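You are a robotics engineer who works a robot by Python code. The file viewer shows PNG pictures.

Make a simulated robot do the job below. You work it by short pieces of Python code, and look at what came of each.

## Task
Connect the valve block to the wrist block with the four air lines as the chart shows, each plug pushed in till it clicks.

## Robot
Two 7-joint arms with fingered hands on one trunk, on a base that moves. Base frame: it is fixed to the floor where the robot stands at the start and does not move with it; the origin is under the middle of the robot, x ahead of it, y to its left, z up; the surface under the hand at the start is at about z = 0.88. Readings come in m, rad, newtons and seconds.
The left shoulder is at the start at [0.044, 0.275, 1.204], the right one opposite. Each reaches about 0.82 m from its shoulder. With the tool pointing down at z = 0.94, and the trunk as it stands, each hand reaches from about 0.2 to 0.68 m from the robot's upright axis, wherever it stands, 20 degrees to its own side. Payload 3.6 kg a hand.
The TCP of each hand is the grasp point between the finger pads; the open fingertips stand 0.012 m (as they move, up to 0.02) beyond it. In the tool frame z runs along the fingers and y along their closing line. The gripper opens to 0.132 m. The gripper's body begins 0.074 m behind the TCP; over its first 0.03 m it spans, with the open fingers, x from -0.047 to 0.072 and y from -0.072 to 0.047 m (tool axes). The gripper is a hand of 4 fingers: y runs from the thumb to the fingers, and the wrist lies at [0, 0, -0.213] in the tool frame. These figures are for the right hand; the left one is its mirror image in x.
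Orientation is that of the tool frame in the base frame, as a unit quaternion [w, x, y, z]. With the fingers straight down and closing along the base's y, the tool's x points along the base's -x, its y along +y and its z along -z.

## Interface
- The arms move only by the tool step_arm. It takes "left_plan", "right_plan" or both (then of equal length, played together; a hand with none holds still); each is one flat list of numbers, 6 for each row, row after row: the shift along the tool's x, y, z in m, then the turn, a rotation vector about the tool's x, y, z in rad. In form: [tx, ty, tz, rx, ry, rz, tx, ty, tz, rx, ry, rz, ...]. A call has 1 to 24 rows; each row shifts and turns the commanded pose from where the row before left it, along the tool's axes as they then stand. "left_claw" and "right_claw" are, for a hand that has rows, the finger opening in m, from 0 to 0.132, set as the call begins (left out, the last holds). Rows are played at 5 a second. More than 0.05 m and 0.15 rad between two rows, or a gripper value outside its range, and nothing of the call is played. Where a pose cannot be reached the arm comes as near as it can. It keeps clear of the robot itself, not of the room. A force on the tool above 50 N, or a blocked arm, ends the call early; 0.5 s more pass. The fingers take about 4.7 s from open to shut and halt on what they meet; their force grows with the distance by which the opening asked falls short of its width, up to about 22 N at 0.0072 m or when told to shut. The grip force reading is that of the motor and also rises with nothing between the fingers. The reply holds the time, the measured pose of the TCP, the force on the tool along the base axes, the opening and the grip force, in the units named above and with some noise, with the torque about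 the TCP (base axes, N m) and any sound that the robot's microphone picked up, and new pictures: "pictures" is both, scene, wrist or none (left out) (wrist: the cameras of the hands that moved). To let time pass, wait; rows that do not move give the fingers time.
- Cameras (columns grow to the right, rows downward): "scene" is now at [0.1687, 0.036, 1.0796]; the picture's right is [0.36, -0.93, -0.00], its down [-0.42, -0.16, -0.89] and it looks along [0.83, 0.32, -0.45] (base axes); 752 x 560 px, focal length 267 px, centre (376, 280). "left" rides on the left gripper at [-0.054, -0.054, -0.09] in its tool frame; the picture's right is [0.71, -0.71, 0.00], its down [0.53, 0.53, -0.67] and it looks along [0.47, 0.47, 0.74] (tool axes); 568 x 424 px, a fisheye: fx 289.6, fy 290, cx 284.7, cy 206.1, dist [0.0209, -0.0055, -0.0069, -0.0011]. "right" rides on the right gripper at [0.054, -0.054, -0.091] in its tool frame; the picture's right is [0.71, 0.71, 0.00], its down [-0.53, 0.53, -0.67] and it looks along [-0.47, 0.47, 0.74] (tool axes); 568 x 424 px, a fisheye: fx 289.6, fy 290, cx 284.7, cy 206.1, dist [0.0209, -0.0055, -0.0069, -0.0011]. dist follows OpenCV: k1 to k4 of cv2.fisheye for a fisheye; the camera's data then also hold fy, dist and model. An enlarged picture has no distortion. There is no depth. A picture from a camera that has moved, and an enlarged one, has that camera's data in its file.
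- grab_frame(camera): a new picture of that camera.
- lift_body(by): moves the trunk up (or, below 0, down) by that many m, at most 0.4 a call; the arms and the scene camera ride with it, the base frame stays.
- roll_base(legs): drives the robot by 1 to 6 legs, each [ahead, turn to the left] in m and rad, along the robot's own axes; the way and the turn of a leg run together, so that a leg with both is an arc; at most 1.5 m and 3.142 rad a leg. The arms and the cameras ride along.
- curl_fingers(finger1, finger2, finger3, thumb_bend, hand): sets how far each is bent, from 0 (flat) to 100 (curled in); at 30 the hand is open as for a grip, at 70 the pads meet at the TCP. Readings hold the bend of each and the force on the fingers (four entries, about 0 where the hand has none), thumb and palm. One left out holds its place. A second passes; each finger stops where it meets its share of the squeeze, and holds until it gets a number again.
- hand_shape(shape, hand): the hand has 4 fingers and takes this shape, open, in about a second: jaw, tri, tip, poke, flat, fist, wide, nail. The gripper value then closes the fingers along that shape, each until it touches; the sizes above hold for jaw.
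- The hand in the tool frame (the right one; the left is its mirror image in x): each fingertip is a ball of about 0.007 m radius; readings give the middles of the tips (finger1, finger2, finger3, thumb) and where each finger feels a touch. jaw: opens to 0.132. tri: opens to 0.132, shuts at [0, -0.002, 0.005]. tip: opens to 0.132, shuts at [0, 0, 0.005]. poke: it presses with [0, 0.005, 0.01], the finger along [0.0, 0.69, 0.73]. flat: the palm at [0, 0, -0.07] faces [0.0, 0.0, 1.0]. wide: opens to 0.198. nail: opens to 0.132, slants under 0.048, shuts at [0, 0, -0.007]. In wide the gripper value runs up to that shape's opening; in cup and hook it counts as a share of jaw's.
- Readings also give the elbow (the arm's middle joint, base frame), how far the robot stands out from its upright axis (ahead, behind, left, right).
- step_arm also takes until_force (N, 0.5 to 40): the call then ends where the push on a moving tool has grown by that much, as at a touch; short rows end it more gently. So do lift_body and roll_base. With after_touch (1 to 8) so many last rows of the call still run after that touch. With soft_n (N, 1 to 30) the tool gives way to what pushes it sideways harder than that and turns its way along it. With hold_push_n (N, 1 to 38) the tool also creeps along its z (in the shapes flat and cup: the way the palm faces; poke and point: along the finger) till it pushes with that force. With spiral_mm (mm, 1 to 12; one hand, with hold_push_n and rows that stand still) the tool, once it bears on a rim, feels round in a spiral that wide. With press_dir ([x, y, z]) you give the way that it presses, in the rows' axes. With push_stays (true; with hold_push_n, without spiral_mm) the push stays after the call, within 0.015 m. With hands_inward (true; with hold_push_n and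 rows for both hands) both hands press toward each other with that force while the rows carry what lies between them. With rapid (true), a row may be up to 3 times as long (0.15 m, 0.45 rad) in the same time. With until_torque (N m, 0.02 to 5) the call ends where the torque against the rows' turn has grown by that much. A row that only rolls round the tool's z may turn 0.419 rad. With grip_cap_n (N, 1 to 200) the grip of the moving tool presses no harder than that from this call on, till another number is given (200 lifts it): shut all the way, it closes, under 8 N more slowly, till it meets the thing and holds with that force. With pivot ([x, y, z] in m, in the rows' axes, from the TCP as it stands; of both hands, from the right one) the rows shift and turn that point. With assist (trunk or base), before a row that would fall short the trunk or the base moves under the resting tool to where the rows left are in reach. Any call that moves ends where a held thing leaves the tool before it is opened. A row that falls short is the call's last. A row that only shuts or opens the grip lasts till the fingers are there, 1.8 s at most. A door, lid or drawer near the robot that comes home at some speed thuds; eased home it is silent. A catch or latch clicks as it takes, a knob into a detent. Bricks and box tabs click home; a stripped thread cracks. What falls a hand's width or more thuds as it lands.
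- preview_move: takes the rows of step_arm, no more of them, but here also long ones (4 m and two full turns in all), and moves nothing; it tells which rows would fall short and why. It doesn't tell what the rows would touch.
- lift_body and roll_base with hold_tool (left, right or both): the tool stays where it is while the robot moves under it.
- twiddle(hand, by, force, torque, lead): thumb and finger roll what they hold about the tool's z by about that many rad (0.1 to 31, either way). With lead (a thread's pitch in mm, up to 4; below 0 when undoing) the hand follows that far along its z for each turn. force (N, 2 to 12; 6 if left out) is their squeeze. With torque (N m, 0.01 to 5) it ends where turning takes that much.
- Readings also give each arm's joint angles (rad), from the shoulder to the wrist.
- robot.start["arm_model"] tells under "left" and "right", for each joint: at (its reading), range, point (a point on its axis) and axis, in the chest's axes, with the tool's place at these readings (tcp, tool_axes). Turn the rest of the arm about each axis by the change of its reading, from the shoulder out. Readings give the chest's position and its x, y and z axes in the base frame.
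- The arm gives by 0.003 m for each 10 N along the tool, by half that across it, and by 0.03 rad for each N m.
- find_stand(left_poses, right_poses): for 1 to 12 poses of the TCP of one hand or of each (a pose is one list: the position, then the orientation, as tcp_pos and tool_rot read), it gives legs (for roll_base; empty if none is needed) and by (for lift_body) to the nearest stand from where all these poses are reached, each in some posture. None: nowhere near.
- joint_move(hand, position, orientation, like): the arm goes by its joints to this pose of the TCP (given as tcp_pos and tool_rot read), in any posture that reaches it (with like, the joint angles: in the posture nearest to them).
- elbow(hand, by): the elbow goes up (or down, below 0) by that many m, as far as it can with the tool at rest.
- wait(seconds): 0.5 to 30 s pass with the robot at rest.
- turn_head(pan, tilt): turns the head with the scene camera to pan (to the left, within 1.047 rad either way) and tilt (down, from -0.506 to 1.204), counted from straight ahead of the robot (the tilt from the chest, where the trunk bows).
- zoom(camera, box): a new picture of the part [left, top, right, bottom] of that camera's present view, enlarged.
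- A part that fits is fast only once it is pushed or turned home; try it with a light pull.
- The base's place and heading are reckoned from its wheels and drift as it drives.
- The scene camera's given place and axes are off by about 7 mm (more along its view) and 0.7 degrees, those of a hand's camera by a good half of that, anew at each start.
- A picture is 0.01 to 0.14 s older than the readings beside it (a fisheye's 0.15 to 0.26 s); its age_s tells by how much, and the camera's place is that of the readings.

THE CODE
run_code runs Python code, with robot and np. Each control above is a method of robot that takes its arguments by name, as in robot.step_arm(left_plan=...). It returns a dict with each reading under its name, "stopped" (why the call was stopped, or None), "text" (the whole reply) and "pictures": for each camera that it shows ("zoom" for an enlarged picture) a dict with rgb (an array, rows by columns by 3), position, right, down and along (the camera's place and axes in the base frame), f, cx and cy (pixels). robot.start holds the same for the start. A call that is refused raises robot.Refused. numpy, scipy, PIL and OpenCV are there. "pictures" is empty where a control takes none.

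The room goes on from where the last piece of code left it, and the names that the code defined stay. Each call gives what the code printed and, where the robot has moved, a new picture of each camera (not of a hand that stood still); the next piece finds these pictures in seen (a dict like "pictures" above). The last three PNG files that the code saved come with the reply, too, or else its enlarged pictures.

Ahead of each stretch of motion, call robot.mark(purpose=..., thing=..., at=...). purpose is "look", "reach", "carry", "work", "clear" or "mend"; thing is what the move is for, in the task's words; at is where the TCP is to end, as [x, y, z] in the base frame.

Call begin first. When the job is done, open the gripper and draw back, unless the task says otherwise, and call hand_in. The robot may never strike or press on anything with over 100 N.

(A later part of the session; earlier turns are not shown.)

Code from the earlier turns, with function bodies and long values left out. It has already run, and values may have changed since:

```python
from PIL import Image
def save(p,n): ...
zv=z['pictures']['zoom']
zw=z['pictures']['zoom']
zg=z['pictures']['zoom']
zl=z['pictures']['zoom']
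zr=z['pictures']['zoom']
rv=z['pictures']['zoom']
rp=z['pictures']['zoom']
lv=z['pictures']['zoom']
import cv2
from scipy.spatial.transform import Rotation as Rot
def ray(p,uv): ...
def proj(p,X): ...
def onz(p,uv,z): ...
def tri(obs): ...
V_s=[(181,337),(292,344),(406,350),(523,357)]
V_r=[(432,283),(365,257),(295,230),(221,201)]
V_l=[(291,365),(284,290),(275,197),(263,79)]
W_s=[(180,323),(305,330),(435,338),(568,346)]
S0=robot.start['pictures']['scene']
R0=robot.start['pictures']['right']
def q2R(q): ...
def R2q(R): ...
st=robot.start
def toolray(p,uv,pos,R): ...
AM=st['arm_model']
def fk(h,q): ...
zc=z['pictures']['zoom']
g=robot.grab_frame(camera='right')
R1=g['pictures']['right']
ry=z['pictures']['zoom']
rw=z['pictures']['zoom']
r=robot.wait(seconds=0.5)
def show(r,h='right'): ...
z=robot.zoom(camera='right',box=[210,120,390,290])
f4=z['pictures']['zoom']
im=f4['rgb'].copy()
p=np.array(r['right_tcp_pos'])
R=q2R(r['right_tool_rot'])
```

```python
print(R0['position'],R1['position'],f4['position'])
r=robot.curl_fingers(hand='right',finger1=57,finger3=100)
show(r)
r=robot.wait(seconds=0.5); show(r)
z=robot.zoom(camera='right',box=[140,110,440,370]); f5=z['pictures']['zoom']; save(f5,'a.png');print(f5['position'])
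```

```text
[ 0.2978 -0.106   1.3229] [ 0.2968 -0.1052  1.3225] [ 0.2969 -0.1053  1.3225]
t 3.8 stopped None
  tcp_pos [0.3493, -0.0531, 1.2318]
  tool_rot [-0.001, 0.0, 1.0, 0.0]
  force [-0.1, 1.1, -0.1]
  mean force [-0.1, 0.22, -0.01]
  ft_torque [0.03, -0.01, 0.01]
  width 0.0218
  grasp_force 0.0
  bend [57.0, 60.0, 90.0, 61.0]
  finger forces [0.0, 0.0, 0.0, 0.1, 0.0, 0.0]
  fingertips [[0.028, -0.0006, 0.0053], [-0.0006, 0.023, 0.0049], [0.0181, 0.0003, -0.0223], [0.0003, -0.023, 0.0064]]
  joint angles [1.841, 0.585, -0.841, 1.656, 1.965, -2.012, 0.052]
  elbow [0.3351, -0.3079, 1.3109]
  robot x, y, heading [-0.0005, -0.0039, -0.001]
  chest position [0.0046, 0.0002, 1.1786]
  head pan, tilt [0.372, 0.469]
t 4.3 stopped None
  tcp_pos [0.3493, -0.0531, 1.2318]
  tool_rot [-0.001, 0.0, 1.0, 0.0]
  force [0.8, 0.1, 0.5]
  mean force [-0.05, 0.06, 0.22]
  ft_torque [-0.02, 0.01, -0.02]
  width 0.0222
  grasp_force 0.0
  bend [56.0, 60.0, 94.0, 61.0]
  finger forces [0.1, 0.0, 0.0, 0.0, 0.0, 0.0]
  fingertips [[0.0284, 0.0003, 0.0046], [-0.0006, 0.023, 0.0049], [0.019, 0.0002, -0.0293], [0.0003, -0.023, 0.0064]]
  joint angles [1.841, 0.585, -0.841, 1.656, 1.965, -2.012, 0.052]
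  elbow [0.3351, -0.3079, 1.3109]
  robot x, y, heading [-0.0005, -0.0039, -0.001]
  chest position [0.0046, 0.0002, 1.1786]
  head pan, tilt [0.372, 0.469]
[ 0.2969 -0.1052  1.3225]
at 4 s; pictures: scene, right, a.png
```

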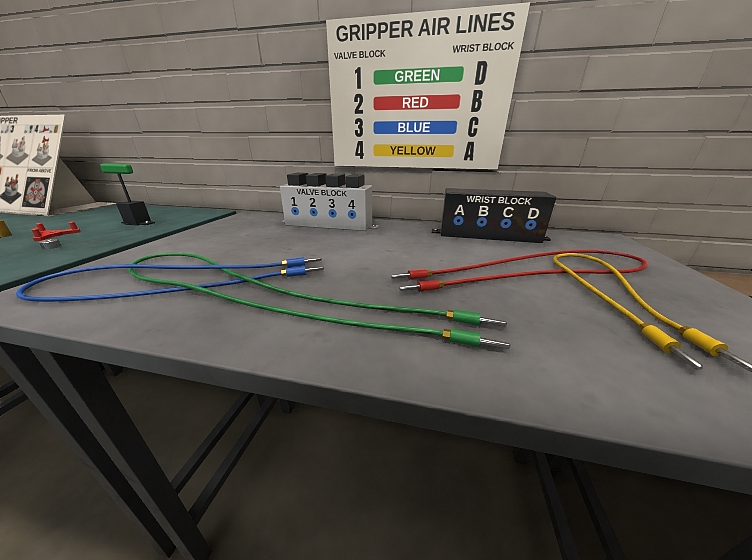

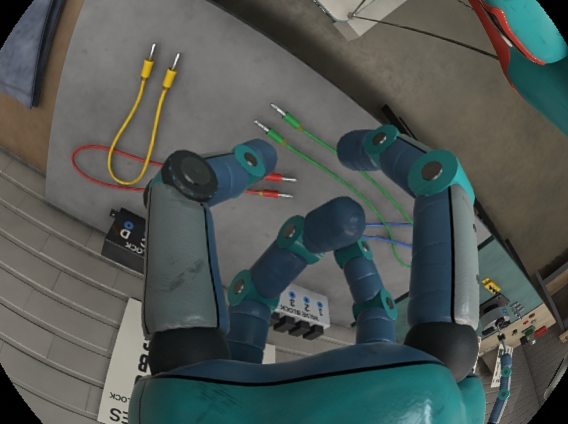

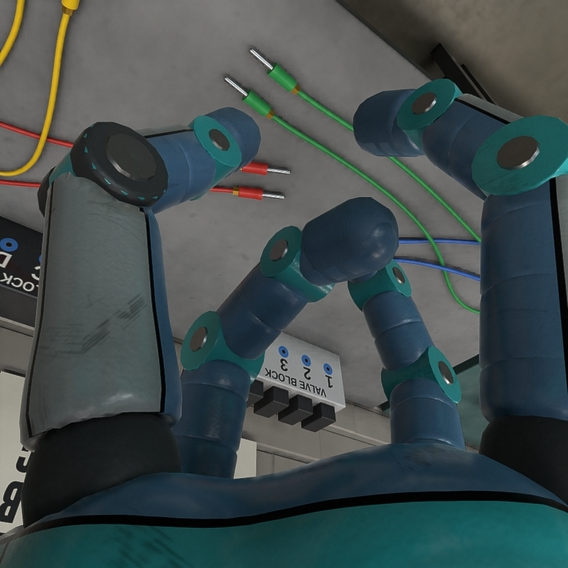

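```python
o,d=ray(zc,(268,97)); print('trunk front',o+d*(0-o[1])/d[1])
z=robot.zoom(camera='left',box=[400,0,568,170]); save(z['pictures']['zoom'],'a.png'); lt=z['pictures']['zoom']
z=robot.zoom(camera='left',box=[150,0,290,100]); save(z['pictures']['zoom'],'b.png'); lb=z['pictures']['zoom']
z=robot.zoom(camera='scene',box=[627,300,752,393]); save(z['pictures']['zoom'],'c.png'); zy=z['pictures']['zoom']
```

```text
trunk front [-0.2705  0.      0.3374]
at 4 s; pictures: a.png, b.png, c.png
```

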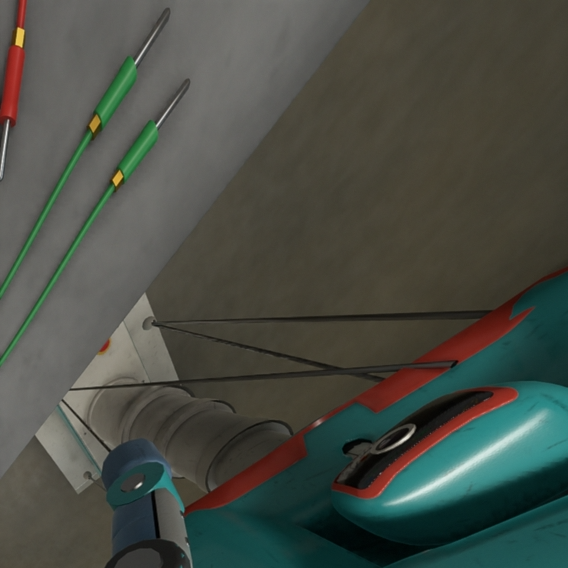

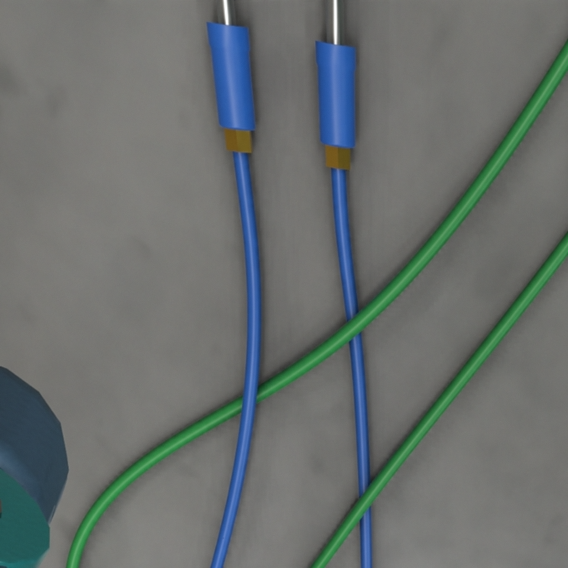

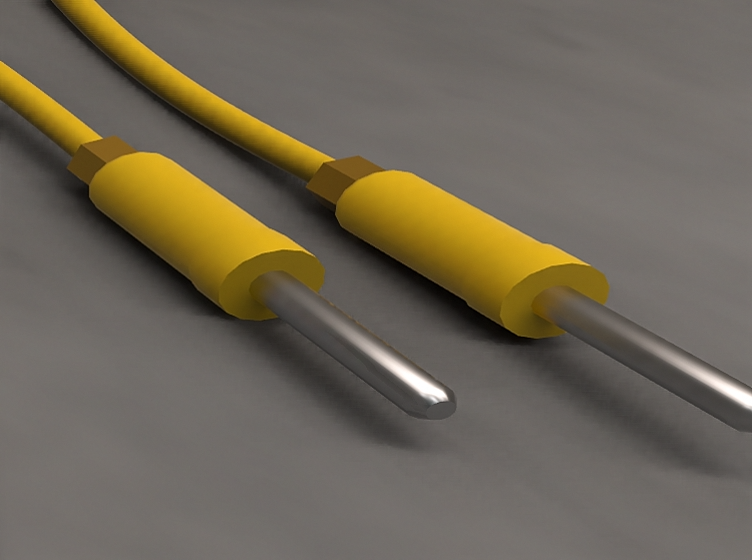

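```python
from scipy.optimize import least_squares
def fix(p,e):
    A=np.stack([p['right'],p['down'],p['along']],1)
    U,_,Vt=np.linalg.svd(A);A=U@Vt
    B=A@Rot.from_rotvec(e[3:]).as_matrix()
    q=dict(p);q['position']=p['position']+A@e[:3];q['right'],q['down'],q['along']=B.T
    return q
F={}
for i in range(4): F['V%d'%(i+1)]=[('scene',zv,V_s[i]),('right',rv,V_r[i]),('left',lv,V_l[i])]
F['D']=[('scene',zw,(568,346)),('right',rw,(308,217))]
F['t_wc']=[('scene',zw,(634,444)),('right',rw,(262,116))]
F['wtop']=[('scene',zw,(706,198)),('right',rw,(137,299))]
F['t_v4']=[('scene',zv,(607,455)),('right',rv,(170,119)),('left',lv,(313,41))]
F['t_v1']=[('scene',zv,(121,423)),('right',rv,(468,240)),('left',lv,(330,408))]
F['p_gn_tip']=[('scene',zg,(544,397)),('right',rp,(161,97)),('left',lt,(187,80))]
F['p_gf_tip']=[('scene',zg,(523,264)),('right',rp,(113,149)),('left',lt,(168,9))]
F['p_gn_nut']=[('scene',zg,(140,323)),('right',rp,(253,177)),('left',lt,(114,187))]
F['p_gf_nut']=[('scene',zg,(162,204)),('right',rp,(205,221)),('left',lt,(91,135))]
F['p_bn_tip']=[('scene',zl,(648,177)),('right',rp,(343,450))]
F['p_bf_tip']=[('scene',zl,(644,158)),('right',rp,(330,487))]
F['p_bn_nut']=[('scene',zl,(563,186)),('right',rp,(431,458)),('left',lb,(338,166))]
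F['p_bf_nut']=[('scene',zl,(565,168)),('right',rp,(414,493)),('left',lb,(239,150))]
F['p_rn_tip']=[('scene',zr,(47,258)),('right',rp,(237,328))]
F['p_rf_tip']=[('scene',zr,(30,234)),('right',rp,(226,374))]
F['p_rn_nut']=[('scene',zr,(136,247)),('right',rp,(134,314))]
F['p_rf_nut']=[('scene',zr,(111,226)),('right',rp,(128,362))]
F['p_yn_tip']=[('scene',zy,(440,409)),('right',ry,(422,225))]
F['p_yn_fr']=[('scene',zy,(272,285)),('right',ry,(396,326))]
F['p_yf_fr']=[('scene',zy,(554,301)),('right',ry,(245,241))]
names=list(F);cams=['scene','right','left']
X0=np.array([tri([(p,uv) for c,p,uv in F[n]])[0] for n in names])
def res(x):
    E=dict(zip(cams,x[:18].reshape(3,6)));zt=x[18];X=x[19:].reshape(-1,3);o=[]
    for c,s in zip(cams,[1,.55,.55]):
        o+=list(E[c]/(s*np.array([.005,.005,.007,.008,.008,.008])))
    o.append((zt-.88)/.004)
    for n,P in zip(names,X):
        for c,p,uv in F[n]: o+=list((proj(fix(p,E[c]),P)[0]-uv)/1.5)
        if n[:2]=='t_':o.append((P[2]-zt-.0005)/.0007)
        if n[:2]=='p_':o.append((P[2]-zt-.0075)/.0007)
        if n in('V2','V3','V4','D'):o.append((P[2]-X[0][2])/.0003)
    return np.array(o)
s=least_squares(res,np.r_[np.zeros(18),.88,X0.ravel()])
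E=dict(zip(cams,s.x[:18].reshape(3,6)));print(E,s.x[18],np.sqrt(np.mean(s.fun**2)))
P=dict(zip(names,s.x[19:].reshape(-1,3)))
for n in names:print(n,P[n])
for k in['gn','gf','bn','bf','rn','rf']:
    d=P['p_%s_tip'%k]-P['p_%s_nut'%k];print(k,np.linalg.norm(d),np.degrees(np.arctan2(d[1],d[0])))
zt=s.x[18]
g=fix(zg,E['scene'])
pts=[onz(g,uv,zt+.0075) for uv in[(140,323),(180,331),(316,357),(360,363),(544,397)]]
print([np.linalg.norm(p-pts[0]) for p in pts])
def angw(p,a,b,X):
    return np.arccos(ray(p,a)[1]@ray(p,b)[1])*np.linalg.norm(X-p['position'])
print('dia',angw(g,(255,303),(243,383),(pts[1]+pts[3])/2),angw(g,(450,362),(444,396),(pts[4]+pts[3])/2))
print('trunk attach',tri([(fix(zc,E['right']),(291,353)),(fix(lt,E['left']),(200,520))]), tri([(fix(zc,E['right']),(268,97)),(fix(lt,E['left']),(455,364))]))
for w in W_s: print(onz(fix(zw,E['scene']),w,P['D'][2]))
print(onz(fix(ry,E['right']),(257,131),zt+.0075))
for uv in [(0,291),(376,372),(750,440)]: print(uv,onz(fix(S0,E['scene']),uv,zt))
```

```text
{'scene': array([-0.0083, -0.0022,  0.0204,  0.0035,  0.0009, -0.0048]), 'right': array([-0.0035, -0.0019, -0.0033, -0.0026,  0.0083, -0.0003]), 'left': array([ 0.0014,  0.0018,  0.0034, -0.0021, -0.006 ,  0.0042])} 0.88201758181551 0.5288631151881144
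V1 [0.7476 0.4925 0.9214]
V2 [0.7552 0.4426 0.9214]
V3 [0.7631 0.3929 0.9214]
V4 [0.7713 0.3431 0.9214]
D [ 0.8314 -0.0523  0.9213]
t_wc [ 0.8377 -0.0858  0.8826]
wtop [ 0.8379 -0.0855  0.9797]
t_v4 [0.777  0.3098 0.8825]
t_v1 [0.743  0.5265 0.8824]
p_gn_tip [0.4328 0.0001 0.8896]
p_gf_tip [0.473  0.0017 0.8895]
p_gn_nut [0.428  0.0671 0.8894]
p_gf_nut [0.4677 0.0689 0.8897]
p_bn_tip [0.5291 0.2779 0.8894]
p_bf_tip [0.5617 0.3025 0.8896]
p_bn_nut [0.4884 0.3315 0.8894]
p_bf_nut [0.5199 0.3554 0.8893]
p_rn_tip [0.5078 0.1404 0.8894]
p_rf_tip [0.5398 0.1638 0.8894]
p_rn_nut [0.5469 0.0846 0.8896]
p_rf_nut [0.579  0.1088 0.8894]
p_yn_tip [ 0.4644 -0.1617  0.8897]
p_yn_fr [ 0.4925 -0.154   0.8892]
p_yf_fr [ 0.5027 -0.1944  0.8902]
gn 0.06720970682074821 -85.91959088629574
gf 0.06737461683669621 -85.47538092637429
bn 0.067282836703505 -52.78592568112192
bf 0.06743285601101423 -51.71422122619541
rn 0.06813749384957128 125.05083651803359
rf 0.06749541366616464 125.46559871597002
[np.float64(0.0), np.float64(0.007046712393748119), np.float64(0.030298251279899383), np.float64(0.03762727219222497), np.float64(0.06720968541719576)]
dia 0.014214612287734034 0.005898085206741548
trunk attach (array([0.1025, 0.1373, 0.9762]), array([0.0148, 0.0148])) (array([ 0.108 , -0.0748,  0.9994]), array([0.001, 0.001]))
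[0.8085 0.0955 0.9213]
[0.8163 0.0463 0.9213]
[ 0.8231 -0.0033  0.9213]
[ 0.83   -0.0522  0.9213]
[ 0.4758 -0.2039  0.8895]
(0, 291) [0.2996 0.6777 0.882 ]
(376, 372) [0.3563 0.1176 0.882 ]
(750, 440) [ 0.3959 -0.159   0.882 ]
at 4 s; pictures: none, as the robot has not moved
```

```python
PSI=np.radians(8.74); N=np.array([np.cos(PSI),np.sin(PSI),0]); LAT=np.array([-N[1],N[0],0]); UP=np.array([0,0,1.])
TH=np.radians(42)
def toolR(h,psi,th=None):
    th=TH if th is None else th
    a=np.array([np.cos(psi),np.sin(psi),0]);z=a*np.sin(th)-UP*np.cos(th);x=a*np.cos(th)+UP*np.sin(th)
    if h=='left':x=-x
    return np.stack([x,np.cross(z,x),z],1)
C0=np.array(st['chest axes']).T
def chest(b,lift):
    Rz=Rot.from_euler('z',b[2]).as_matrix()
    return np.array([b[0],b[1],1.1786+lift])+Rz@np.array([.005,0.004,0]),Rz@C0
def ik(h,p,R,c,C,q0,w=0.02):
    pt=C.T@(p-c);Rt=C.T@R;rg=np.array(AM[h]['range']);q0=np.clip(q0,rg[:,0]+.02,rg[:,1]-.02)
    def f(q):
        pp,RR_,pts,_=fk(h,q)
        m=np.minimum(q-rg[:,0],rg[:,1]-q)
        return np.r_[(pp-pt)*10,Rot.from_matrix(RR_@Rt.T).as_rotvec()*2,w*(q-q0),0.05*np.maximum(0,.4-m)]
    s=least_squares(f,q0,bounds=(rg[:,0],rg[:,1]),max_nfev=40)
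    return s.x,np.linalg.norm(s.fun[:3])/10,np.linalg.norm(s.fun[3:6])/2,np.minimum(s.x-rg[:,0],rg[:,1]-s.x).min(),C@fk(h,s.x)[2][3]+c
PORT={'1':P['V1'],'2':P['V2'],'3':P['V3'],'4':P['V4'],'D':P['D']}
for i,k in enumerate('CBA'):PORT[k]=P['D']+LAT*0.05*(i+1)
PL={}
for k in['gn','gf','bn','bf','rn','rf']:
    d=P['p_%s_tip'%k]-P['p_%s_nut'%k];d/=np.linalg.norm(d);PL[k]=(P['p_%s_tip'%k]-d*.052,np.arctan2(d[1],d[0]))
for k,t,fr in[('yn',P['p_yn_tip'],P['p_yn_fr']),('yf',np.array([.4758,-.2039,.8895]),P['p_yf_fr'])]:
    d=t-fr;d[2]=0;d/=np.linalg.norm(d);PL[k]=(t-d*.052,np.arctan2(d[1],d[0]))
T=dict(PL);T.update({k:(v-N*.022,PSI) for k,v in PORT.items()})
def wd(h,k,b,lift):
    c,C=chest(b,lift);p,psi=T[k];R=toolR(h,psi);w=p-R[:,2]*.218
    return np.linalg.norm(C.T@(w-c)-np.array([.019,.283 if h=='left' else -.283,0]))
print('      '+'   '.join('%3s'%k for k in T))
for b,l in[((.15,.11,PSI),.06),((.15,.11,PSI+.35),.06),((.15,.11,PSI-.35),.06),((.16,.03,PSI),.06),((.16,.03,PSI+.35),.06)]:
    print(b,l)
    for h in('left','right'):print(h[0],'   ',' '.join('%5.3f'%wd(h,k,b,l) for k in T))
```

```text
gn    gf    bn    bf    rn    rf    yn    yf     1     2     3     4     D     C     B     A
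(0.15, 0.11, np.float64(0.1525417766243044)) 0.06
l     0.398 0.426 0.338 0.366 0.672 0.682 0.753 0.777 0.482 0.485 0.493 0.506 0.732 0.696 0.660 0.627
r     0.453 0.473 0.655 0.685 0.468 0.504 0.480 0.484 0.744 0.706 0.671 0.637 0.483 0.487 0.496 0.510
(0.15, 0.11, np.float64(0.5025417766243043)) 0.06
l     0.463 0.495 0.425 0.455 0.733 0.748 0.809 0.832 0.578 0.579 0.585 0.596 0.792 0.759 0.727 0.698
r     0.388 0.402 0.598 0.625 0.381 0.415 0.397 0.403 0.670 0.629 0.591 0.555 0.395 0.396 0.405 0.419
(0.15, 0.11, np.float64(-0.19745822337569557)) 0.06
l     0.326 0.349 0.264 0.289 0.596 0.602 0.680 0.705 0.393 0.393 0.399 0.412 0.655 0.616 0.578 0.543
r     0.509 0.533 0.696 0.728 0.556 0.593 0.571 0.575 0.801 0.767 0.735 0.705 0.575 0.578 0.585 0.596
(0.16, 0.03, np.float64(0.1525417766243044)) 0.06
l     0.356 0.387 0.348 0.380 0.618 0.631 0.695 0.717 0.491 0.485 0.485 0.490 0.675 0.642 0.610 0.581
r     0.515 0.532 0.726 0.755 0.490 0.528 0.486 0.486 0.808 0.768 0.730 0.694 0.494 0.506 0.523 0.543
(0.16, 0.03, np.float64(0.5025417766243043)) 0.06
l     0.431 0.464 0.435 0.468 0.685 0.703 0.756 0.777 0.587 0.581 0.580 0.584 0.741 0.711 0.683 0.658
r     0.454 0.465 0.672 0.698 0.402 0.438 0.399 0.399 0.737 0.695 0.655 0.616 0.403 0.414 0.432 0.454
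at 4 s; pictures: none, as the robot has not moved
```

```python
import time;t0=time.time()
EDGE=np.array([.3563,.1176,0])
def stand(d,s,hd):
    p=EDGE-N*d+LAT*s;return (p[0],p[1],np.radians(hd))
qa=np.array([1.3,.5,-.7,1.2,1.9,-1.2,1.0]);qb=np.array([1.3,.5,-.7,1.2,-1.2,1.2,0.])
for b,l in[(stand(.21,.2,22),.10),(stand(.21,.25,20),.08)]:
    c,C=chest(b,l);print(np.round(b,3),l)
    for k in T:
        p,psi=T[k];R=toolR('right',psi);o='%3s %.3f'%(k,wd('right',k,b,l))
        for q0 in(qa,qb):
            best=None
            for j7 in(-1.5,1.5):
                q1=q0.copy();q1[6]=j7;x=ik('right',p,R,c,C,q1,w=np.array([.02]*4+[.004]*3))
                if best is None or x[1]+x[2]-.01*x[3]<best[1]+best[2]-.01*best[3]:best=x
            o+=' | %s e%.3f m%.2f ez%.2f'%(np.round(best[0],2),best[1]+best[2],best[3],best[4][2])
        print(o)
print(time.time()-t0)
S0f=fix(S0,E['scene'])
for uv in[(105,367),(210,555),(535,455),(580,558)]:
    o,d=ray(S0f,uv);tt=((EDGE+N*.06-o)@N)/(d@N);print(uv,o+d*tt)
```

```text
[0.118 0.283 0.384] 0.1
 gn 0.329 | [ 1.08  0.83 -1.87  2.2   1.18 -1.76 -1.06] e0.000 m0.24 ez1.19 | [ 1.08  0.83 -1.87  2.2  -1.96  1.76  2.08] e0.000 m0.24 ez1.19
 gf 0.352 | [ 1.08  0.88 -1.8   2.11  1.17 -1.77 -1.22] e0.000 m0.23 ez1.20 | [ 1.08  0.88 -1.8   2.11 -1.97  1.77  1.92] e0.000 m0.23 ez1.20
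 bn 0.490 | [ 1.34  0.14 -1.8   1.48  1.22 -1.79 -1.68] e0.000 m0.21 ez1.19 | [ 1.34  0.14 -1.8   1.48 -1.93  1.79  1.46] e0.000 m0.21 ez1.19
 bf 0.519 | [ 1.31  0.11 -1.73  1.32  1.13 -1.81 -1.85] e0.000 m0.20 ez1.18 | [ 1.31  0.11 -1.73  1.32 -2.01  1.81  1.29] e0.000 m0.20 ez1.18
 rn 0.443 | [ 0.46  1.32 -1.02  1.71  2.12 -0.99 -0.18] e0.000 m0.75 ez1.20 | [ 0.8   1.38 -1.51  1.72 -0.77  0.82  2.79] e0.000 m0.21 ez1.25
 rf 0.469 | [ 0.5   1.19 -0.93  1.58  2.05 -1.11 -0.14] e0.000 m0.82 ez1.18 | [ 0.87  1.29 -1.51  1.59 -0.75  0.88  2.81] e0.000 m0.20 ez1.24
 yn 0.490 | [ 0.49  1.41 -1.1   1.46  1.69 -1.62 -1.35] e0.000 m0.39 ez1.23 | [ 0.49  1.41 -1.1   1.46 -1.45  1.62  1.79] e0.000 m0.39 ez1.23
 yf 0.505 | [ 0.48  1.41 -1.11  1.38  1.64 -1.62 -1.5 ] e0.000 m0.38 ez1.23 | [ 0.48  1.41 -1.11  1.38 -1.5   1.62  1.64] e0.000 m0.38 ez1.23
  1 0.582 | [ 0.98 -0.06 -0.71  0.81 -0.04 -1.19  2.74] e0.000 m0.27 ez1.11 | [ 1.26  0.1  -1.42  0.82 -2.57  1.1  -0.04] e0.000 m0.29 ez1.18
  2 0.551 | [ 0.86  0.09 -0.72  1.09 -0.02 -1.28  2.69] e0.000 m0.31 ez1.08 | [ 1.22  0.3  -1.44  1.1  -2.6   1.15  0.03] e0.000 m0.26 ez1.18
  3 0.523 | [ 0.78  0.24 -0.74  1.28  0.04 -1.31  2.67] e0.000 m0.33 ez1.07 | [ 1.18  0.46 -1.44  1.29 -2.63  1.17  0.05] e0.000 m0.24 ez1.18
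  4 0.498 | [ 0.72  0.38 -0.74  1.42  0.1  -1.31  2.66] e0.000 m0.34 ez1.07 | [ 1.12  0.61 -1.42  1.44 -2.66  1.16  0.04] e0.000 m0.20 ez1.18
  D 0.477 | [ 0.48  1.37 -0.94  1.51  0.74 -0.49  2.56] e0.000 m0.44 ez1.22 | [ 0.48  1.37 -0.94  1.51 -2.4   0.49 -0.58] e0.000 m0.46 ez1.22
  C 0.461 | [ 0.45  1.28 -0.83  1.6   0.62 -0.66  2.61] e0.000 m0.39 ez1.20 | [ 0.46  1.29 -0.86  1.6  -2.52  0.65 -0.51] e0.000 m0.34 ez1.20
  B 0.450 | [ 0.44  1.16 -0.75  1.66  0.54 -0.82  2.62] e0.000 m0.38 ez1.17 | [ 0.5   1.2  -0.85  1.66 -2.61  0.79 -0.45] e0.000 m0.26 ez1.18
  A 0.444 | [ 0.46  1.04 -0.71  1.69  0.45 -0.96  2.63] e0.000 m0.37 ez1.14 | [ 0.62  1.15 -0.98  1.69 -2.67  0.88 -0.32] e0.000 m0.19 ez1.18
[0.111 0.333 0.349] 0.08
 gn 0.305 | [ 1.07  1.   -1.85  2.29  1.1  -1.79 -1.17] e0.000 m0.22 ez1.19 | [ 1.07  1.   -1.85  2.29 -2.04  1.79  1.97] e0.000 m0.22 ez1.19
 gf 0.331 | [ 1.06  1.04 -1.77  2.2   1.1  -1.79 -1.33] e0.000 m0.21 ez1.20 | [ 1.06  1.04 -1.77  2.2  -2.04  1.79  1.81] e0.000 m0.21 ez1.20
 bn 0.450 | [ 1.39  0.26 -1.83  1.69  1.22 -1.79 -1.63] e0.000 m0.22 ez1.20 | [ 1.39  0.26 -1.83  1.69 -1.92  1.79  1.51] e0.000 m0.22 ez1.20
 bf 0.480 | [ 1.36  0.24 -1.77  1.54  1.16 -1.8  -1.79] e0.000 m0.21 ez1.19 | [ 1.36  0.24 -1.77  1.54 -1.98  1.8   1.35] e0.000 m0.21 ez1.19
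 rn 0.455 | [ 0.47  1.38 -1.    1.65  2.2  -1.09 -0.3 ] e0.000 m0.66 ez1.20 | [ 0.7   1.43 -1.33  1.66 -0.79  0.99  2.74] e0.000 m0.26 ez1.23
 rf 0.480 | [ 0.51  1.25 -0.91  1.53  2.11 -1.2  -0.23] e0.000 m0.75 ez1.17 | [ 0.78  1.33 -1.34  1.54 -0.8   1.05  2.78] e0.000 m0.23 ez1.22
 yn 0.510 | [ 0.55  1.43 -1.15  1.35  1.7  -1.66 -1.5 ] e0.000 m0.35 ez1.22 | [ 0.55  1.43 -1.15  1.35 -1.44  1.65  1.64] e0.000 m0.35 ez1.22
 yf 0.527 | [ 0.55  1.42 -1.15  1.24  1.63 -1.66 -1.66] e0.000 m0.35 ez1.22 | [ 0.55  1.42 -1.15  1.24 -1.51  1.66  1.48] e0.000 m0.35 ez1.22
  1 0.553 | [ 0.92  0.08 -0.74  1.08  0.02 -1.3   2.68] e0.000 m0.32 ez1.08 | [ 1.24  0.27 -1.4   1.09 -2.59  1.17 -0.03] e0.000 m0.28 ez1.16
  2 0.524 | [ 0.84  0.22 -0.76  1.27  0.08 -1.34  2.67] e0.000 m0.34 ez1.07 | [ 1.2   0.43 -1.4   1.29 -2.61  1.19 -0.01] e0.000 m0.25 ez1.17
  3 0.500 | [ 0.78  0.36 -0.76  1.42  0.14 -1.34  2.66] e0.000 m0.35 ez1.06 | [ 1.14  0.58 -1.38  1.43 -2.63  1.19 -0.01] e0.000 m0.23 ez1.17
  4 0.479 | [ 0.72  0.5  -0.76  1.53  0.21 -1.32  2.65] e0.000 m0.36 ez1.06 | [ 1.07  0.71 -1.34  1.54 -2.66  1.16 -0.05] e0.000 m0.20 ez1.16
  D 0.496 | [ 0.51  1.4  -0.93  1.41  1.03 -0.43  2.24] e0.000 m0.76 ez1.21 | [ 0.51  1.4  -0.93  1.41 -2.11  0.43 -0.9 ] e0.000 m0.75 ez1.21
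  C 0.476 | [ 0.52  1.35 -0.9   1.53  0.81 -0.56  2.46] e0.000 m0.55 ez1.20 | [ 0.52  1.36 -0.9   1.52 -2.33  0.55 -0.68] e0.000 m0.54 ez1.20
  B 0.460 | [ 0.53  1.28 -0.86  1.61  0.68 -0.69  2.57] e0.000 m0.43 ez1.18 | [ 0.53  1.28 -0.87  1.61 -2.46  0.69 -0.57] e0.000 m0.40 ez1.18
  A 0.449 | [ 0.54  1.17 -0.8   1.67  0.59 -0.84  2.61] e0.000 m0.39 ez1.16 | [ 0.61  1.22 -0.93  1.67 -2.55  0.8  -0.45] e0.000 m0.31 ez1.18
3.9932758808135986
(105, 367) [0.3385 0.628  0.7174]
(210, 555) [ 0.3322  0.6695 -0.0917]
(535, 455) [ 0.4449 -0.0637  0.7244]
(580, 558) [ 0.4629 -0.1812  0.5037]
at 4 s; pictures: none, as the robot has not moved
```

```python
B=stand(.21,.24,21)
def drive(legs,b=(-.0005,-.0039,-.001)):
    x,y,h=b
    for s_,t in legs:
        if abs(t)<1e-6:x+=s_*np.cos(h);y+=s_*np.sin(h)
        else:x+=s_/t*(np.sin(h+t)-np.sin(h));y-=s_/t*(np.cos(h+t)-np.cos(h));h+=t
    return np.array([x,y,h])
s=least_squares(lambda v:drive([(.04,v[0]),(v[1],0),(.05,v[2])])-B,[1.2,.25,-.9])
legs=[[.04,float(s.x[0])],[float(s.x[1]),0.],[.05,float(s.x[2])]];print(B,legs)
robot.mark(purpose='reach',thing='red air line plug',at=[0.54,0.10,0.89])
r=robot.lift_body(by=0.10);print(r['stopped'])
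r=robot.roll_base(legs=legs);print(r['stopped'])
r=robot.turn_head(pan=-0.72,tilt=0.62);show(r);print(r['chest axes'])
```

```text
(np.float64(0.11227029861016488), np.float64(0.32290344575673324), np.float64(0.3665191429188092)) [[0.04, 1.3745657628314536], [0.27205677145944795, 0.0], [0.05, -1.0070466199126444]]
None
None
t 16.4 stopped None
  tcp_pos [0.46, 0.391, 1.332]
  tool_rot [-0.001, -0.17, 0.985, -0.001]
  force [0.7, -0.4, 0.6]
  ft_torque [0.01, -0.02, -0.02]
  width 0.0222
  grasp_force 0.0
  bend [56.0, 60.0, 100.0, 61.0]
  finger forces [0.1, 0.0, 0.1, 0.0, 0.0, 0.0]
  fingertips [[0.0284, 0.0003, 0.0046], [-0.0006, 0.023, 0.0049], [0.0175, 0.0005, -0.0377], [0.0003, -0.023, 0.0064]]
  joint angles [1.824, 0.579, -0.845, 1.646, 1.958, -2.012, 0.04]
  elbow [0.5315, 0.1434, 1.4126]
  robot x, y, heading [0.1158, 0.32, 0.341]
  chest position [0.1144, 0.3234, 1.2785]
  head pan, tilt [-0.721, 0.618]
[[0.9418, 0.3362, -0.0046], [-0.3362, 0.9418, 0.0], [0.0043, 0.0016, 1.0]]
at 16 s; pictures: scene, right, left
```

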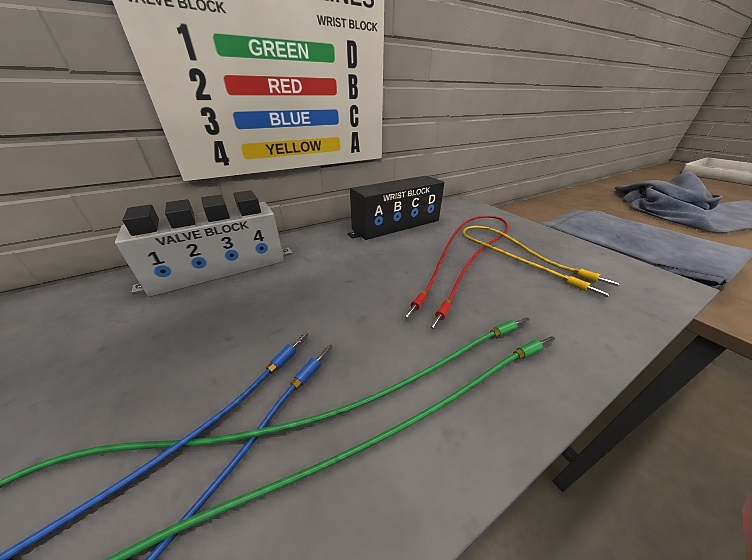

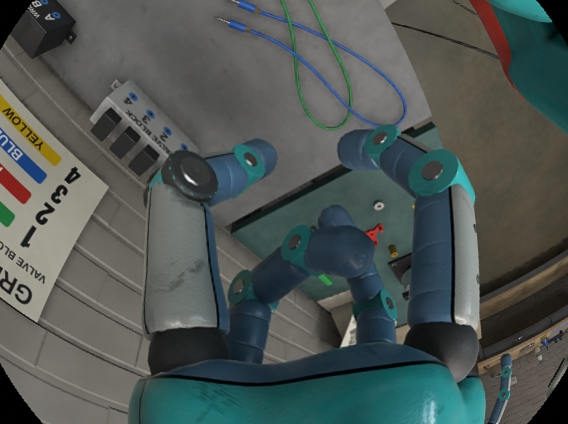

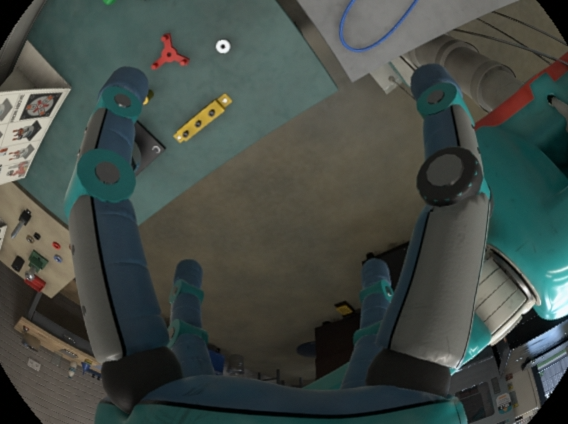

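```python
def Z(cam,box,name=None):
    p=robot.zoom(camera=cam,box=[float(b) for b in box])['pictures']['zoom']
    if name: save(p,name)
    return p
S1=seen['scene'];last=r
sv=Z('scene',[140,205,285,313]);sw=Z('scene',[340,165,465,258]);sr=Z('scene',[365,260,490,353],'a.png');sb=Z('scene',[240,315,365,408],'b.png');sg=Z('scene',[480,255,630,367],'c.png')
rv2=Z('right',[95,70,195,150]);rb2=Z('right',[200,0,280,60]);rw2=Z('right',[20,0,90,60])
def rings(p,minA=150):
    im=p['rgb'].astype(np.float32);b=im[...,2]-im[...,0]
    m=((b>35)&(im[...,2]>60)).astype(np.uint8)
    cs,hi=cv2.findContours(m,cv2.RETR_CCOMP,cv2.CHAIN_APPROX_NONE);out=[]
    for i,c in enumerate(cs):
        if hi[0][i][3]==-1 and hi[0][i][2]!=-1 and len(c)>20 and cv2.contourArea(c)>minA:
            e=cv2.fitEllipse(c);A=np.pi*e[1][0]*e[1][1]/4
            if abs(cv2.contourArea(c)/A-1)<.03: out.append(e)
    return out
for nm,p in[('sv',sv),('sw',sw),('rv2',rv2),('rw2',rw2),('zv',zv),('zw',zw)]:
    print(nm,[(np.round(e[0],1),np.round(e[1],1)) for e in rings(p)])
    cam='right' if nm[0]=='r' else 'scene'
    print('   pred',{k:np.round(proj(fix(p,E[cam]),v)[0],1) for k,v in PORT.items() if (k in '1234')==(nm[1]=='v')})
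for p,ks in[(sr,['rn','rf']),(sb,['bn','bf']),(sg,['gn','gf'])]:
    for k in ks:print(k,proj(fix(p,E['scene']),[P['p_%s_tip'%k],P['p_%s_nut'%k]]).round(1).tolist())
```

```text
sv [(array([117.5, 343.5]), array([60.2, 87.9])), (array([305.3, 299.7]), array([58. , 78.3])), (array([475.3, 259.9]), array([56.2, 70.2])), (array([630.4, 223.8]), array([54.2, 63.6]))]
   pred {'1': array([138.9, 335.8]), '2': array([324.3, 293.6]), '3': array([492.5, 254.6]), '4': array([646.6, 218.7])}
sw [(array([232.8, 335.6]), array([44.9, 58.1])), (array([344.8, 309.6]), array([41.4, 56.5])), (array([449. , 285.3]), array([37.9, 55.4])), (array([546.4, 262.5]), array([34.8, 53.5]))]
   pred {'D': array([563.9, 263.2]), 'C': array([465.8, 285.6]), 'B': array([361.1, 309.6]), 'A': array([249.1, 335.2])}
rv2 [(array([442.5, 418.8]), array([23.4, 47.8])), (array([354.3, 335.8]), array([24.8, 52.9])), (array([256. , 243.5]), array([26.1, 59.5]))]
   pred {'1': array([501.1, 497.4]), '2': array([421.3, 421.3]), '3': array([332.5, 337.7]), '4': array([232.9, 244.3])}
rw2 [(array([339. , 418.3]), array([11.9, 43.7])), (array([263.1, 346.9]), array([12.5, 53.2])), (array([172.7, 262. ]), array([13.4, 65.5])), (array([ 63.6, 159.6]), array([14.3, 83.4]))]
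   pred {'D': array([ 50., 148.]), 'C': array([161.5, 254. ]), 'B': array([253.2, 341.2]), 'A': array([330.1, 414.2])}
zv [(array([523.2, 357. ]), array([48.4, 53.4])), (array([406.1, 350.2]), array([46.3, 53.2])), (array([292.3, 343.6]), array([44.5, 53.2])), (array([181.2, 337.1]), array([42.8, 53. ]))]
   pred {'1': array([181.1, 337.6]), '2': array([292. , 344.1]), '3': array([406.2, 350.4]), '4': array([524.2, 356.9])}
zw [(array([568. , 345.5]), array([48.8, 60.7])), (array([434.3, 337.7]), array([48.7, 58.1])), (array([305. , 330.3]), array([48.6, 55.6])), (array([179.2, 323.1]), array([48.5, 53.2]))]
   pred {'D': array([567.8, 345.2]), 'C': array([433.9, 337.5]), 'B': array([304.3, 330. ]), 'A': array([178.9, 322.8])}
rn [[417.3, 406.1], [523.1, 247.3]]
rf [[262.7, 341.9], [378.1, 197.7]]
bn [[562.4, 176.0], [333.6, 415.6]]
bf [[419.9, 101.5], [186.6, 321.3]]
gn [[378.4, 413.4], [198.7, 501.1]]
gf [[252.4, 317.3], [80.7, 392.0]]
at 16 s; pictures: a.png, b.png, c.png
```

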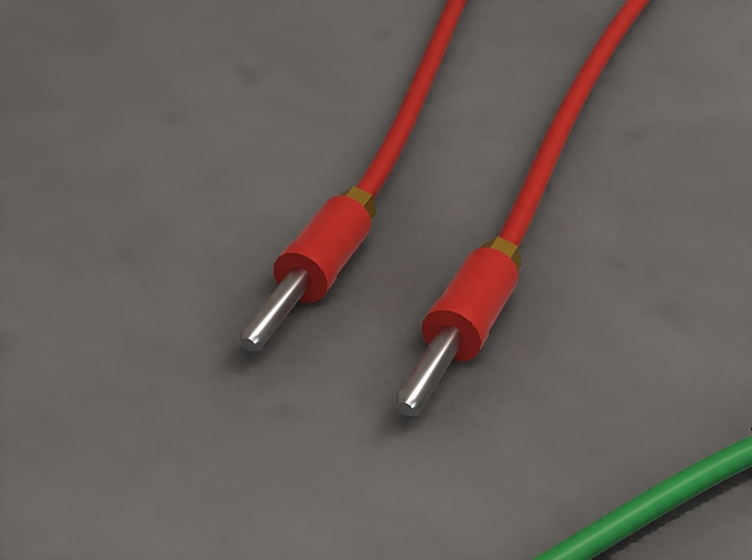

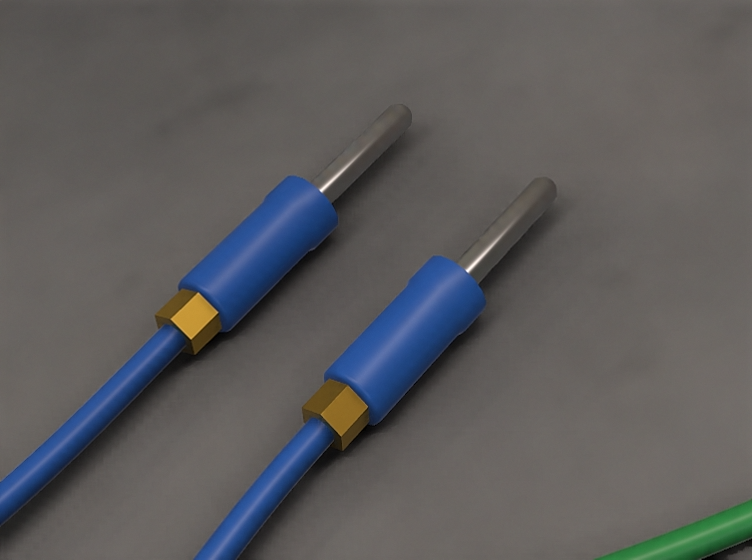

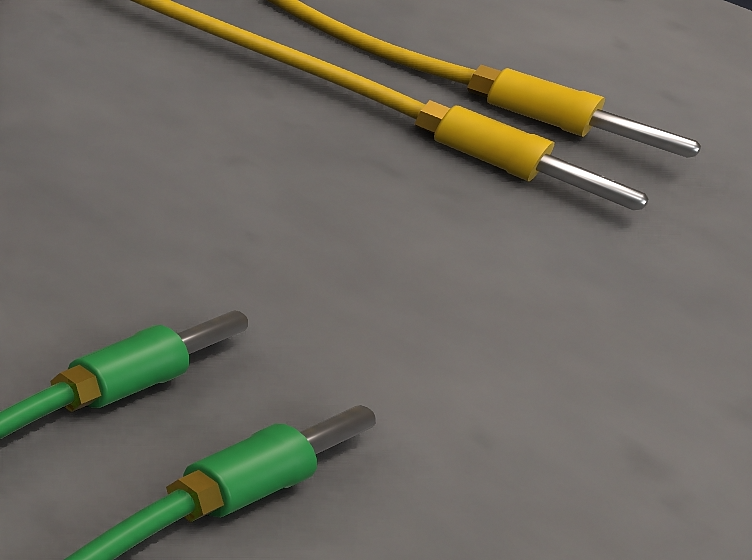

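```python
def drift(p,dd):
    Rz=Rot.from_euler('z',dd[2]).as_matrix();q=dict(p)
    q['position']=Rz@p['position']+np.array([dd[0],dd[1],0])
    for k in('right','down','along'):q[k]=Rz@p[k]
    return q
G={n:[(c,p,uv,0) for c,p,uv in F[n]] for n in F}
for k,e in zip('DCBA',rings(zw)):
    if k!='D':G[k]=[('scene',zw,e[0],0)]
for k,e in zip(['V1','V2','V3','V4'],rings(sv)):G[k].append(('scene',sv,e[0],1))
for k,e in zip('ABCD',rings(sw)):G[k].append(('scene',sw,e[0],1))
for k,e in zip(['V2','V3','V4'],rings(rv2)):G[k].append(('right',rv2,e[0],1))
for k,e in zip('ABCD',rings(rw2)):G[k].append(('right',rw2,e[0],1))
for k,p,uv in[('p_rn_tip',sr,(407,409)),('p_rf_tip',sr,(250,344)),('p_bn_tip',sb,(548,186)),('p_bf_tip',sb,(403,112)),('p_bn_nut',sb,(324,426)),('p_bf_nut',sb,(175,332)),('p_gn_tip',sg,(369,415)),('p_gf_tip',sg,(242,319)),('p_gn_nut',sg,(185,502)),('p_gf_nut',sg,(67,393)),('p_yn_tip',sg,(645,202)),('p_yn_fr',sg,(542,161)),('p_yf_fr',sg,(595,116))]:G[k].append(('scene',p,uv,1))
G['p_yf_tip']=[('right',ry,(257,131),0),('scene',sg,(698,149),1)]
P['p_yf_tip']=np.array([.4758,-.2039,.8895])
for k in'ABC':P[k]=PORT[k]
def BA():
    global E,P,zt,DD,PORT,PSI,N,LAT
    names=list(G)
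    def res(x):
        E=dict(zip(cams,x[:18].reshape(3,6)));zt=x[18];dd=x[19:22];X=dict(zip(names,x[22:].reshape(-1,3)));o=[];ch={}
        for c,s in zip(cams,[1,.55,.55]):o+=list(E[c]/(s*np.array([.005,.005,.012,.008,.008,.008])))
        o.append((zt-.88)/.004)
        for n in names:
            Q=X[n]
            for c,p,uv,ep in G[n]:
                if id(p) not in ch:ch[id(p)]=fix(drift(p,dd) if ep==0 else p,E[c])
                o+=list((proj(ch[id(p)],Q)[0]-uv)/1.5)
            if n[:2]=='t_':o.append((Q[2]-zt-.0005)/.0007)
            if n[:2]=='p_':o.append((Q[2]-zt-.0072)/.0005)
        u=X['V1']-X['D'];u[2]=0;u/=np.linalg.norm(u)
        for i,k in enumerate(['V2','V3','V4']):o+=list((X[k]-X['V1']+u*.05*(i+1))/.0002)
        for i,k in enumerate('CBA'):o+=list((X[k]-X['D']-u*.05*(i+1))/.0002)
        o.append((X['V1'][2]-X['D'][2])/.0002)
        return np.array(o)
    s=least_squares(res,np.r_[np.concatenate([E[c] for c in cams]),zt,0,0,0,np.concatenate([P[n] for n in names])],loss='soft_l1',max_nfev=15,x_scale=.001)
    E=dict(zip(cams,s.x[:18].reshape(3,6)));zt=s.x[18];DD=s.x[19:22];P=dict(zip(names,s.x[22:].reshape(-1,3)))
    print(E,zt,DD,np.sqrt(np.mean(s.fun**2)))
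    PORT={k[-1]:P[k] for k in['V1','V2','V3','V4','A','B','C','D']}
    LAT=PORT['1']-PORT['D'];LAT[2]=0;LAT/=np.linalg.norm(LAT);N=np.cross(LAT,UP);PSI=np.arctan2(N[1],N[0])
BA();print(np.degrees(PSI))
for n in P:print(n,P[n])
```

```text
{'scene': array([-0.0039, -0.0021,  0.0213,  0.0045, -0.0016, -0.0081]), 'right': array([-0.0078, -0.0017, -0.0039, -0.002 ,  0.0098, -0.0044]), 'left': array([ 0.0026, -0.0011,  0.0033,  0.0015, -0.0036,  0.001 ])} 0.8823911428057216 [-0.0014 -0.0027  0.0096] 0.6165597511833252
9.839842651579525
V1 [0.7413 0.4937 0.9217]
V2 [0.7498 0.4444 0.9217]
V3 [0.7584 0.3951 0.9217]
V4 [0.767  0.3458 0.9217]
D [ 0.8354 -0.0487  0.9216]
t_wc [ 0.8409 -0.0821  0.8831]
wtop [ 0.8407 -0.0817  0.9804]
t_v4 [0.7736 0.3124 0.883 ]
t_v1 [0.7365 0.5281 0.8827]
p_gn_tip [ 0.434  -0.0015  0.8896]
p_gf_tip [0.4743 0.0007 0.8896]
p_gn_nut [0.4293 0.0656 0.8889]
p_gf_nut [0.4689 0.0679 0.8893]
p_bn_tip [0.5265 0.2777 0.8894]
p_bf_tip [0.5589 0.3029 0.8895]
p_bn_nut [0.4853 0.3295 0.8897]
p_bf_nut [0.5164 0.3538 0.8896]
p_rn_tip [0.5074 0.1395 0.8895]
p_rf_tip [0.5396 0.1635 0.8895]
p_rn_nut [0.5474 0.0845 0.8896]
p_rf_nut [0.5791 0.1091 0.8895]
p_yn_tip [ 0.4683 -0.1632  0.8898]
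p_yn_fr [ 0.4964 -0.1551  0.8893]
p_yf_fr [ 0.507  -0.1953  0.8905]
C [0.8268 0.0006 0.9216]
B [0.8183 0.0499 0.9216]
A [0.8098 0.0992 0.9216]
p_yf_tip [ 0.4794 -0.2049  0.8917]
at 16 s; pictures: none, as the robot has not moved
```

```python
from scipy.interpolate import PchipInterpolator
PIN=np.array([0,0,.0055])
def pose(r=None):
    r=r or last
    return np.array(r['right_tcp_pos']),q2R(r['right_tool_rot'])
def psith(R):
    y=R[:,1];psi=np.arctan2(y[0],-y[1]);a=np.array([np.cos(psi),np.sin(psi),0])
    return psi,np.arctan2(R[:,2]@a,-R[2,2])
def rows_from(poses,p,R):
    out=[]
    for p2,R2 in poses:
        out+=list(R.T@(p2-p))+list(Rot.from_matrix(R.T@R2).as_rotvec());p,R=p2,R2
    return [float(x) for x in out]
def path(wps,vs=.04,vr=.135,start=None,ease=True,nmin=1):
    """wps: (pinch point, R); consecutive R less than pi apart. Smooth curve, returns TCP poses."""
    p,R=start or pose()
    pts=[p+R@PIN]+[np.array(w[0],float) for w in wps];Rs=[R]+[w[1] for w in wps]
    qs=[Rot.from_matrix(x).as_quat() for x in Rs]
    for i in range(1,len(qs)):
        if qs[i]@qs[i-1]<0:qs[i]=-qs[i]
    u=np.r_[0,np.cumsum([max(np.linalg.norm(pts[i+1]-pts[i])/vs,Rot.from_matrix(Rs[i].T@Rs[i+1]).magnitude()/vr,1e-3) for i in range(len(wps))])]
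    uu=np.linspace(0,u[-1],600);fp=PchipInterpolator(u,pts);fq=PchipInterpolator(u,qs)
    Q=Rot.from_quat(fq(uu));X=fp(uu)
    c=np.r_[0,np.cumsum(np.maximum(np.linalg.norm(np.diff(X,axis=0),axis=1)/vs,(Q[:-1].inv()*Q[1:]).magnitude()/vr)+1e-9)]
    n=max(nmin,int(np.ceil(c[-1]+(1 if ease and c[-1]>1 else 0))))
    w=np.ones(n)
    if ease and n>2:w[0]=w[-1]=.5
    ui=np.interp(np.cumsum(w)/w.sum()*c[-1],c,uu)
    return [(fp(x)-Rot.from_quat(fq(x)).as_matrix()@PIN,Rot.from_quat(fq(x)).as_matrix()) for x in ui]
def preview(ps):
    k=int(np.ceil(len(ps)/24));q=ps[::-1][::k][::-1]
    return robot.preview_move(right_plan=rows_from(q,*pose()))['text']
def play(ps,**kw):
    global last
    rows=rows_from(ps,*pose());n=len(ps);k=int(np.ceil(n/24));m=int(np.ceil(n/k))
    for i in range(0,n,m):
        last=robot.step_arm(right_plan=rows[6*i:6*(i+m)],**kw)
        if last['stopped']:print('STOP',last['stopped']);break
    return last
def simq(ps,q=None):
    q=np.array(last['right_joint angles']) if q is None else q;c=np.array(last['chest position']);C=np.array(last['chest axes']).T
    for i,(p,R) in enumerate(ps):
        q,e1,e2,m,el=ik('right',p,R,c,C,q,w=.04)
        if i%3==0 or i==len(ps)-1:print(i,q.round(2),'e %.3f %.3f m %.2f'%(e1,e2,m),el.round(2))
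    return q
def RR(psi_deg,th=None):return toolR('right',np.radians(psi_deg),None if th is None else np.radians(th))
def tipsov(p,im,r=None):
    r=r or last;pp,R=pose(r);c=fix(p,E['right'])
    for t in r['right_fingertips']:
        X=pp+R@np.array(t);uv=proj(c,X)[0];rad=0.007*p['f']/((X-c['position'])@c['along'])
        cv2.circle(im,(int(uv[0]),int(uv[1])),int(rad),(255,255,0),1)
    return im
f6=Z('right',[215,105,405,295]);Image.fromarray(tipsov(f6,f6['rgb'].copy())).save('a.png')
p,R=pose();print(R.T@(f6['position']-p))
d=P['p_rf_tip']-P['p_rf_nut'];d/=np.linalg.norm(d);psi=np.degrees(np.arctan2(d[1],d[0]));gp=P['p_rf_tip']-d*.054
ps=path([([.56,.2,1.12],RR(150,28)),(gp+UP*.05,RR(psi))]);print(len(ps),psi,gp);print(preview(ps));simq(ps)
```

```text
[ 0.0532 -0.054  -0.0912]
14 125.99106912623269 [0.5713 0.1198 0.8895]
every row is in reach
right fingertips at the last pose, as now bent (base frame): [[0.559, 0.137, 0.959], [0.591, 0.133, 0.939], [0.581, 0.107, 0.982], [0.553, 0.107, 0.938]]
0 [ 1.87  0.69 -0.98  1.67  2.05 -1.9   0.02] e 0.000 0.000 m 0.11 [0.53 0.11 1.43]
3 [ 1.75  1.01 -1.21  1.8   2.18 -1.69  0.06] e 0.000 0.000 m 0.32 [0.53 0.01 1.41]
6 [ 1.5   1.25 -1.29  1.84  2.19 -1.53  0.06] e 0.000 0.000 m 0.48 [ 0.51 -0.07  1.36]
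9 [ 1.23  1.39 -1.36  1.81  2.21 -1.31 -0.04] e 0.000 0.000 m 0.65 [ 0.49 -0.12  1.32]
12 [ 0.93  1.38 -1.4   1.64  2.34 -1.09 -0.27] e 0.000 0.000 m 0.53 [ 0.47 -0.15  1.27]
13 [ 0.87  1.37 -1.39  1.6   2.37 -1.06 -0.31] e 0.000 0.000 m 0.49 [ 0.46 -0.15  1.26]
at 16 s; pictures: scene, a.png
```

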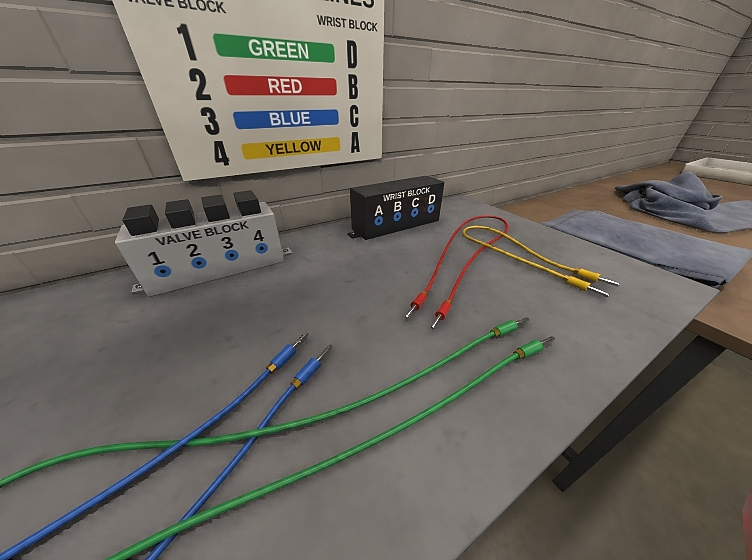

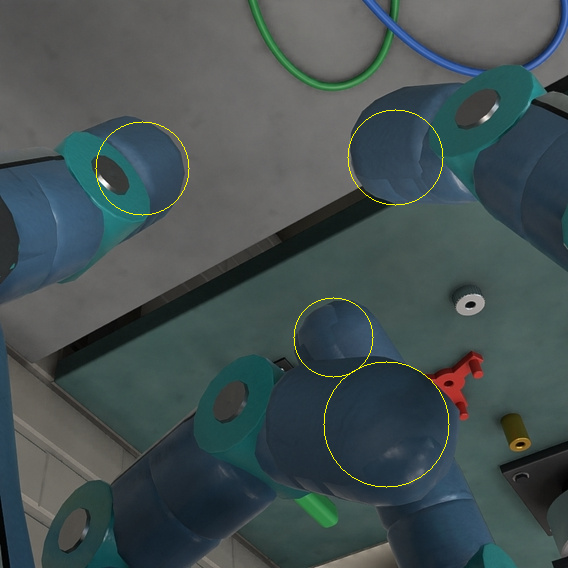

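```python
robot.mark(purpose='reach',thing='red air line plug',at=[float(x) for x in gp])
ps=path([([.56,.2,1.12],RR(150,28)),(gp+UP*.03,RR(psi))])
play(ps);show(last);print(ps[-1][0],R2q(ps[-1][1]))
h1=Z('right',[225,70,425,270],'a.png');s1=Z('scene',[355,235,480,328],'b.png')
p,R=pose();print(R.T@(h1['position']-p),R.T@h1['along'],R.T@h1['right'])
```

```text
t 19.8 stopped None
  tcp_pos [0.5752, 0.1152, 0.9239]
  tool_rot [-0.319, 0.422, 0.833, 0.163]
  force [-0.3, -0.1, -0.2]
  ft_torque [0.02, -0.02, 0.01]
  width 0.0222
  grasp_force 0.2
  bend [56.0, 60.0, 100.0, 61.0]
  finger forces [0.0, 0.1, 0.1, 0.0, 0.0, 0.0]
  fingertips [[0.0284, 0.0003, 0.0046], [-0.0006, 0.023, 0.0049], [0.0175, 0.0005, -0.0377], [0.0003, -0.023, 0.0064]]
  joint angles [0.744, 1.318, -1.239, 1.553, 2.283, -1.101, -0.297]
  elbow [0.4606, -0.151, 1.2326]
  right joints allow a turn about the tool's z of [3.665, -2.793]
  robot x, y, heading [0.1158, 0.32, 0.341]
  chest position [0.1144, 0.3235, 1.2784]
  head pan, tilt [-0.721, 0.62]
[0.5735 0.1168 0.9236] [-0.319295500193638, 0.42390147277519524, 0.8317932159603837, 0.16272052979694193]
[ 0.0544 -0.0541 -0.0899] [-0.4716  0.4727  0.7444] [ 0.7061  0.708  -0.0023]
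at 20 s; pictures: scene, right, a.png, b.png
```

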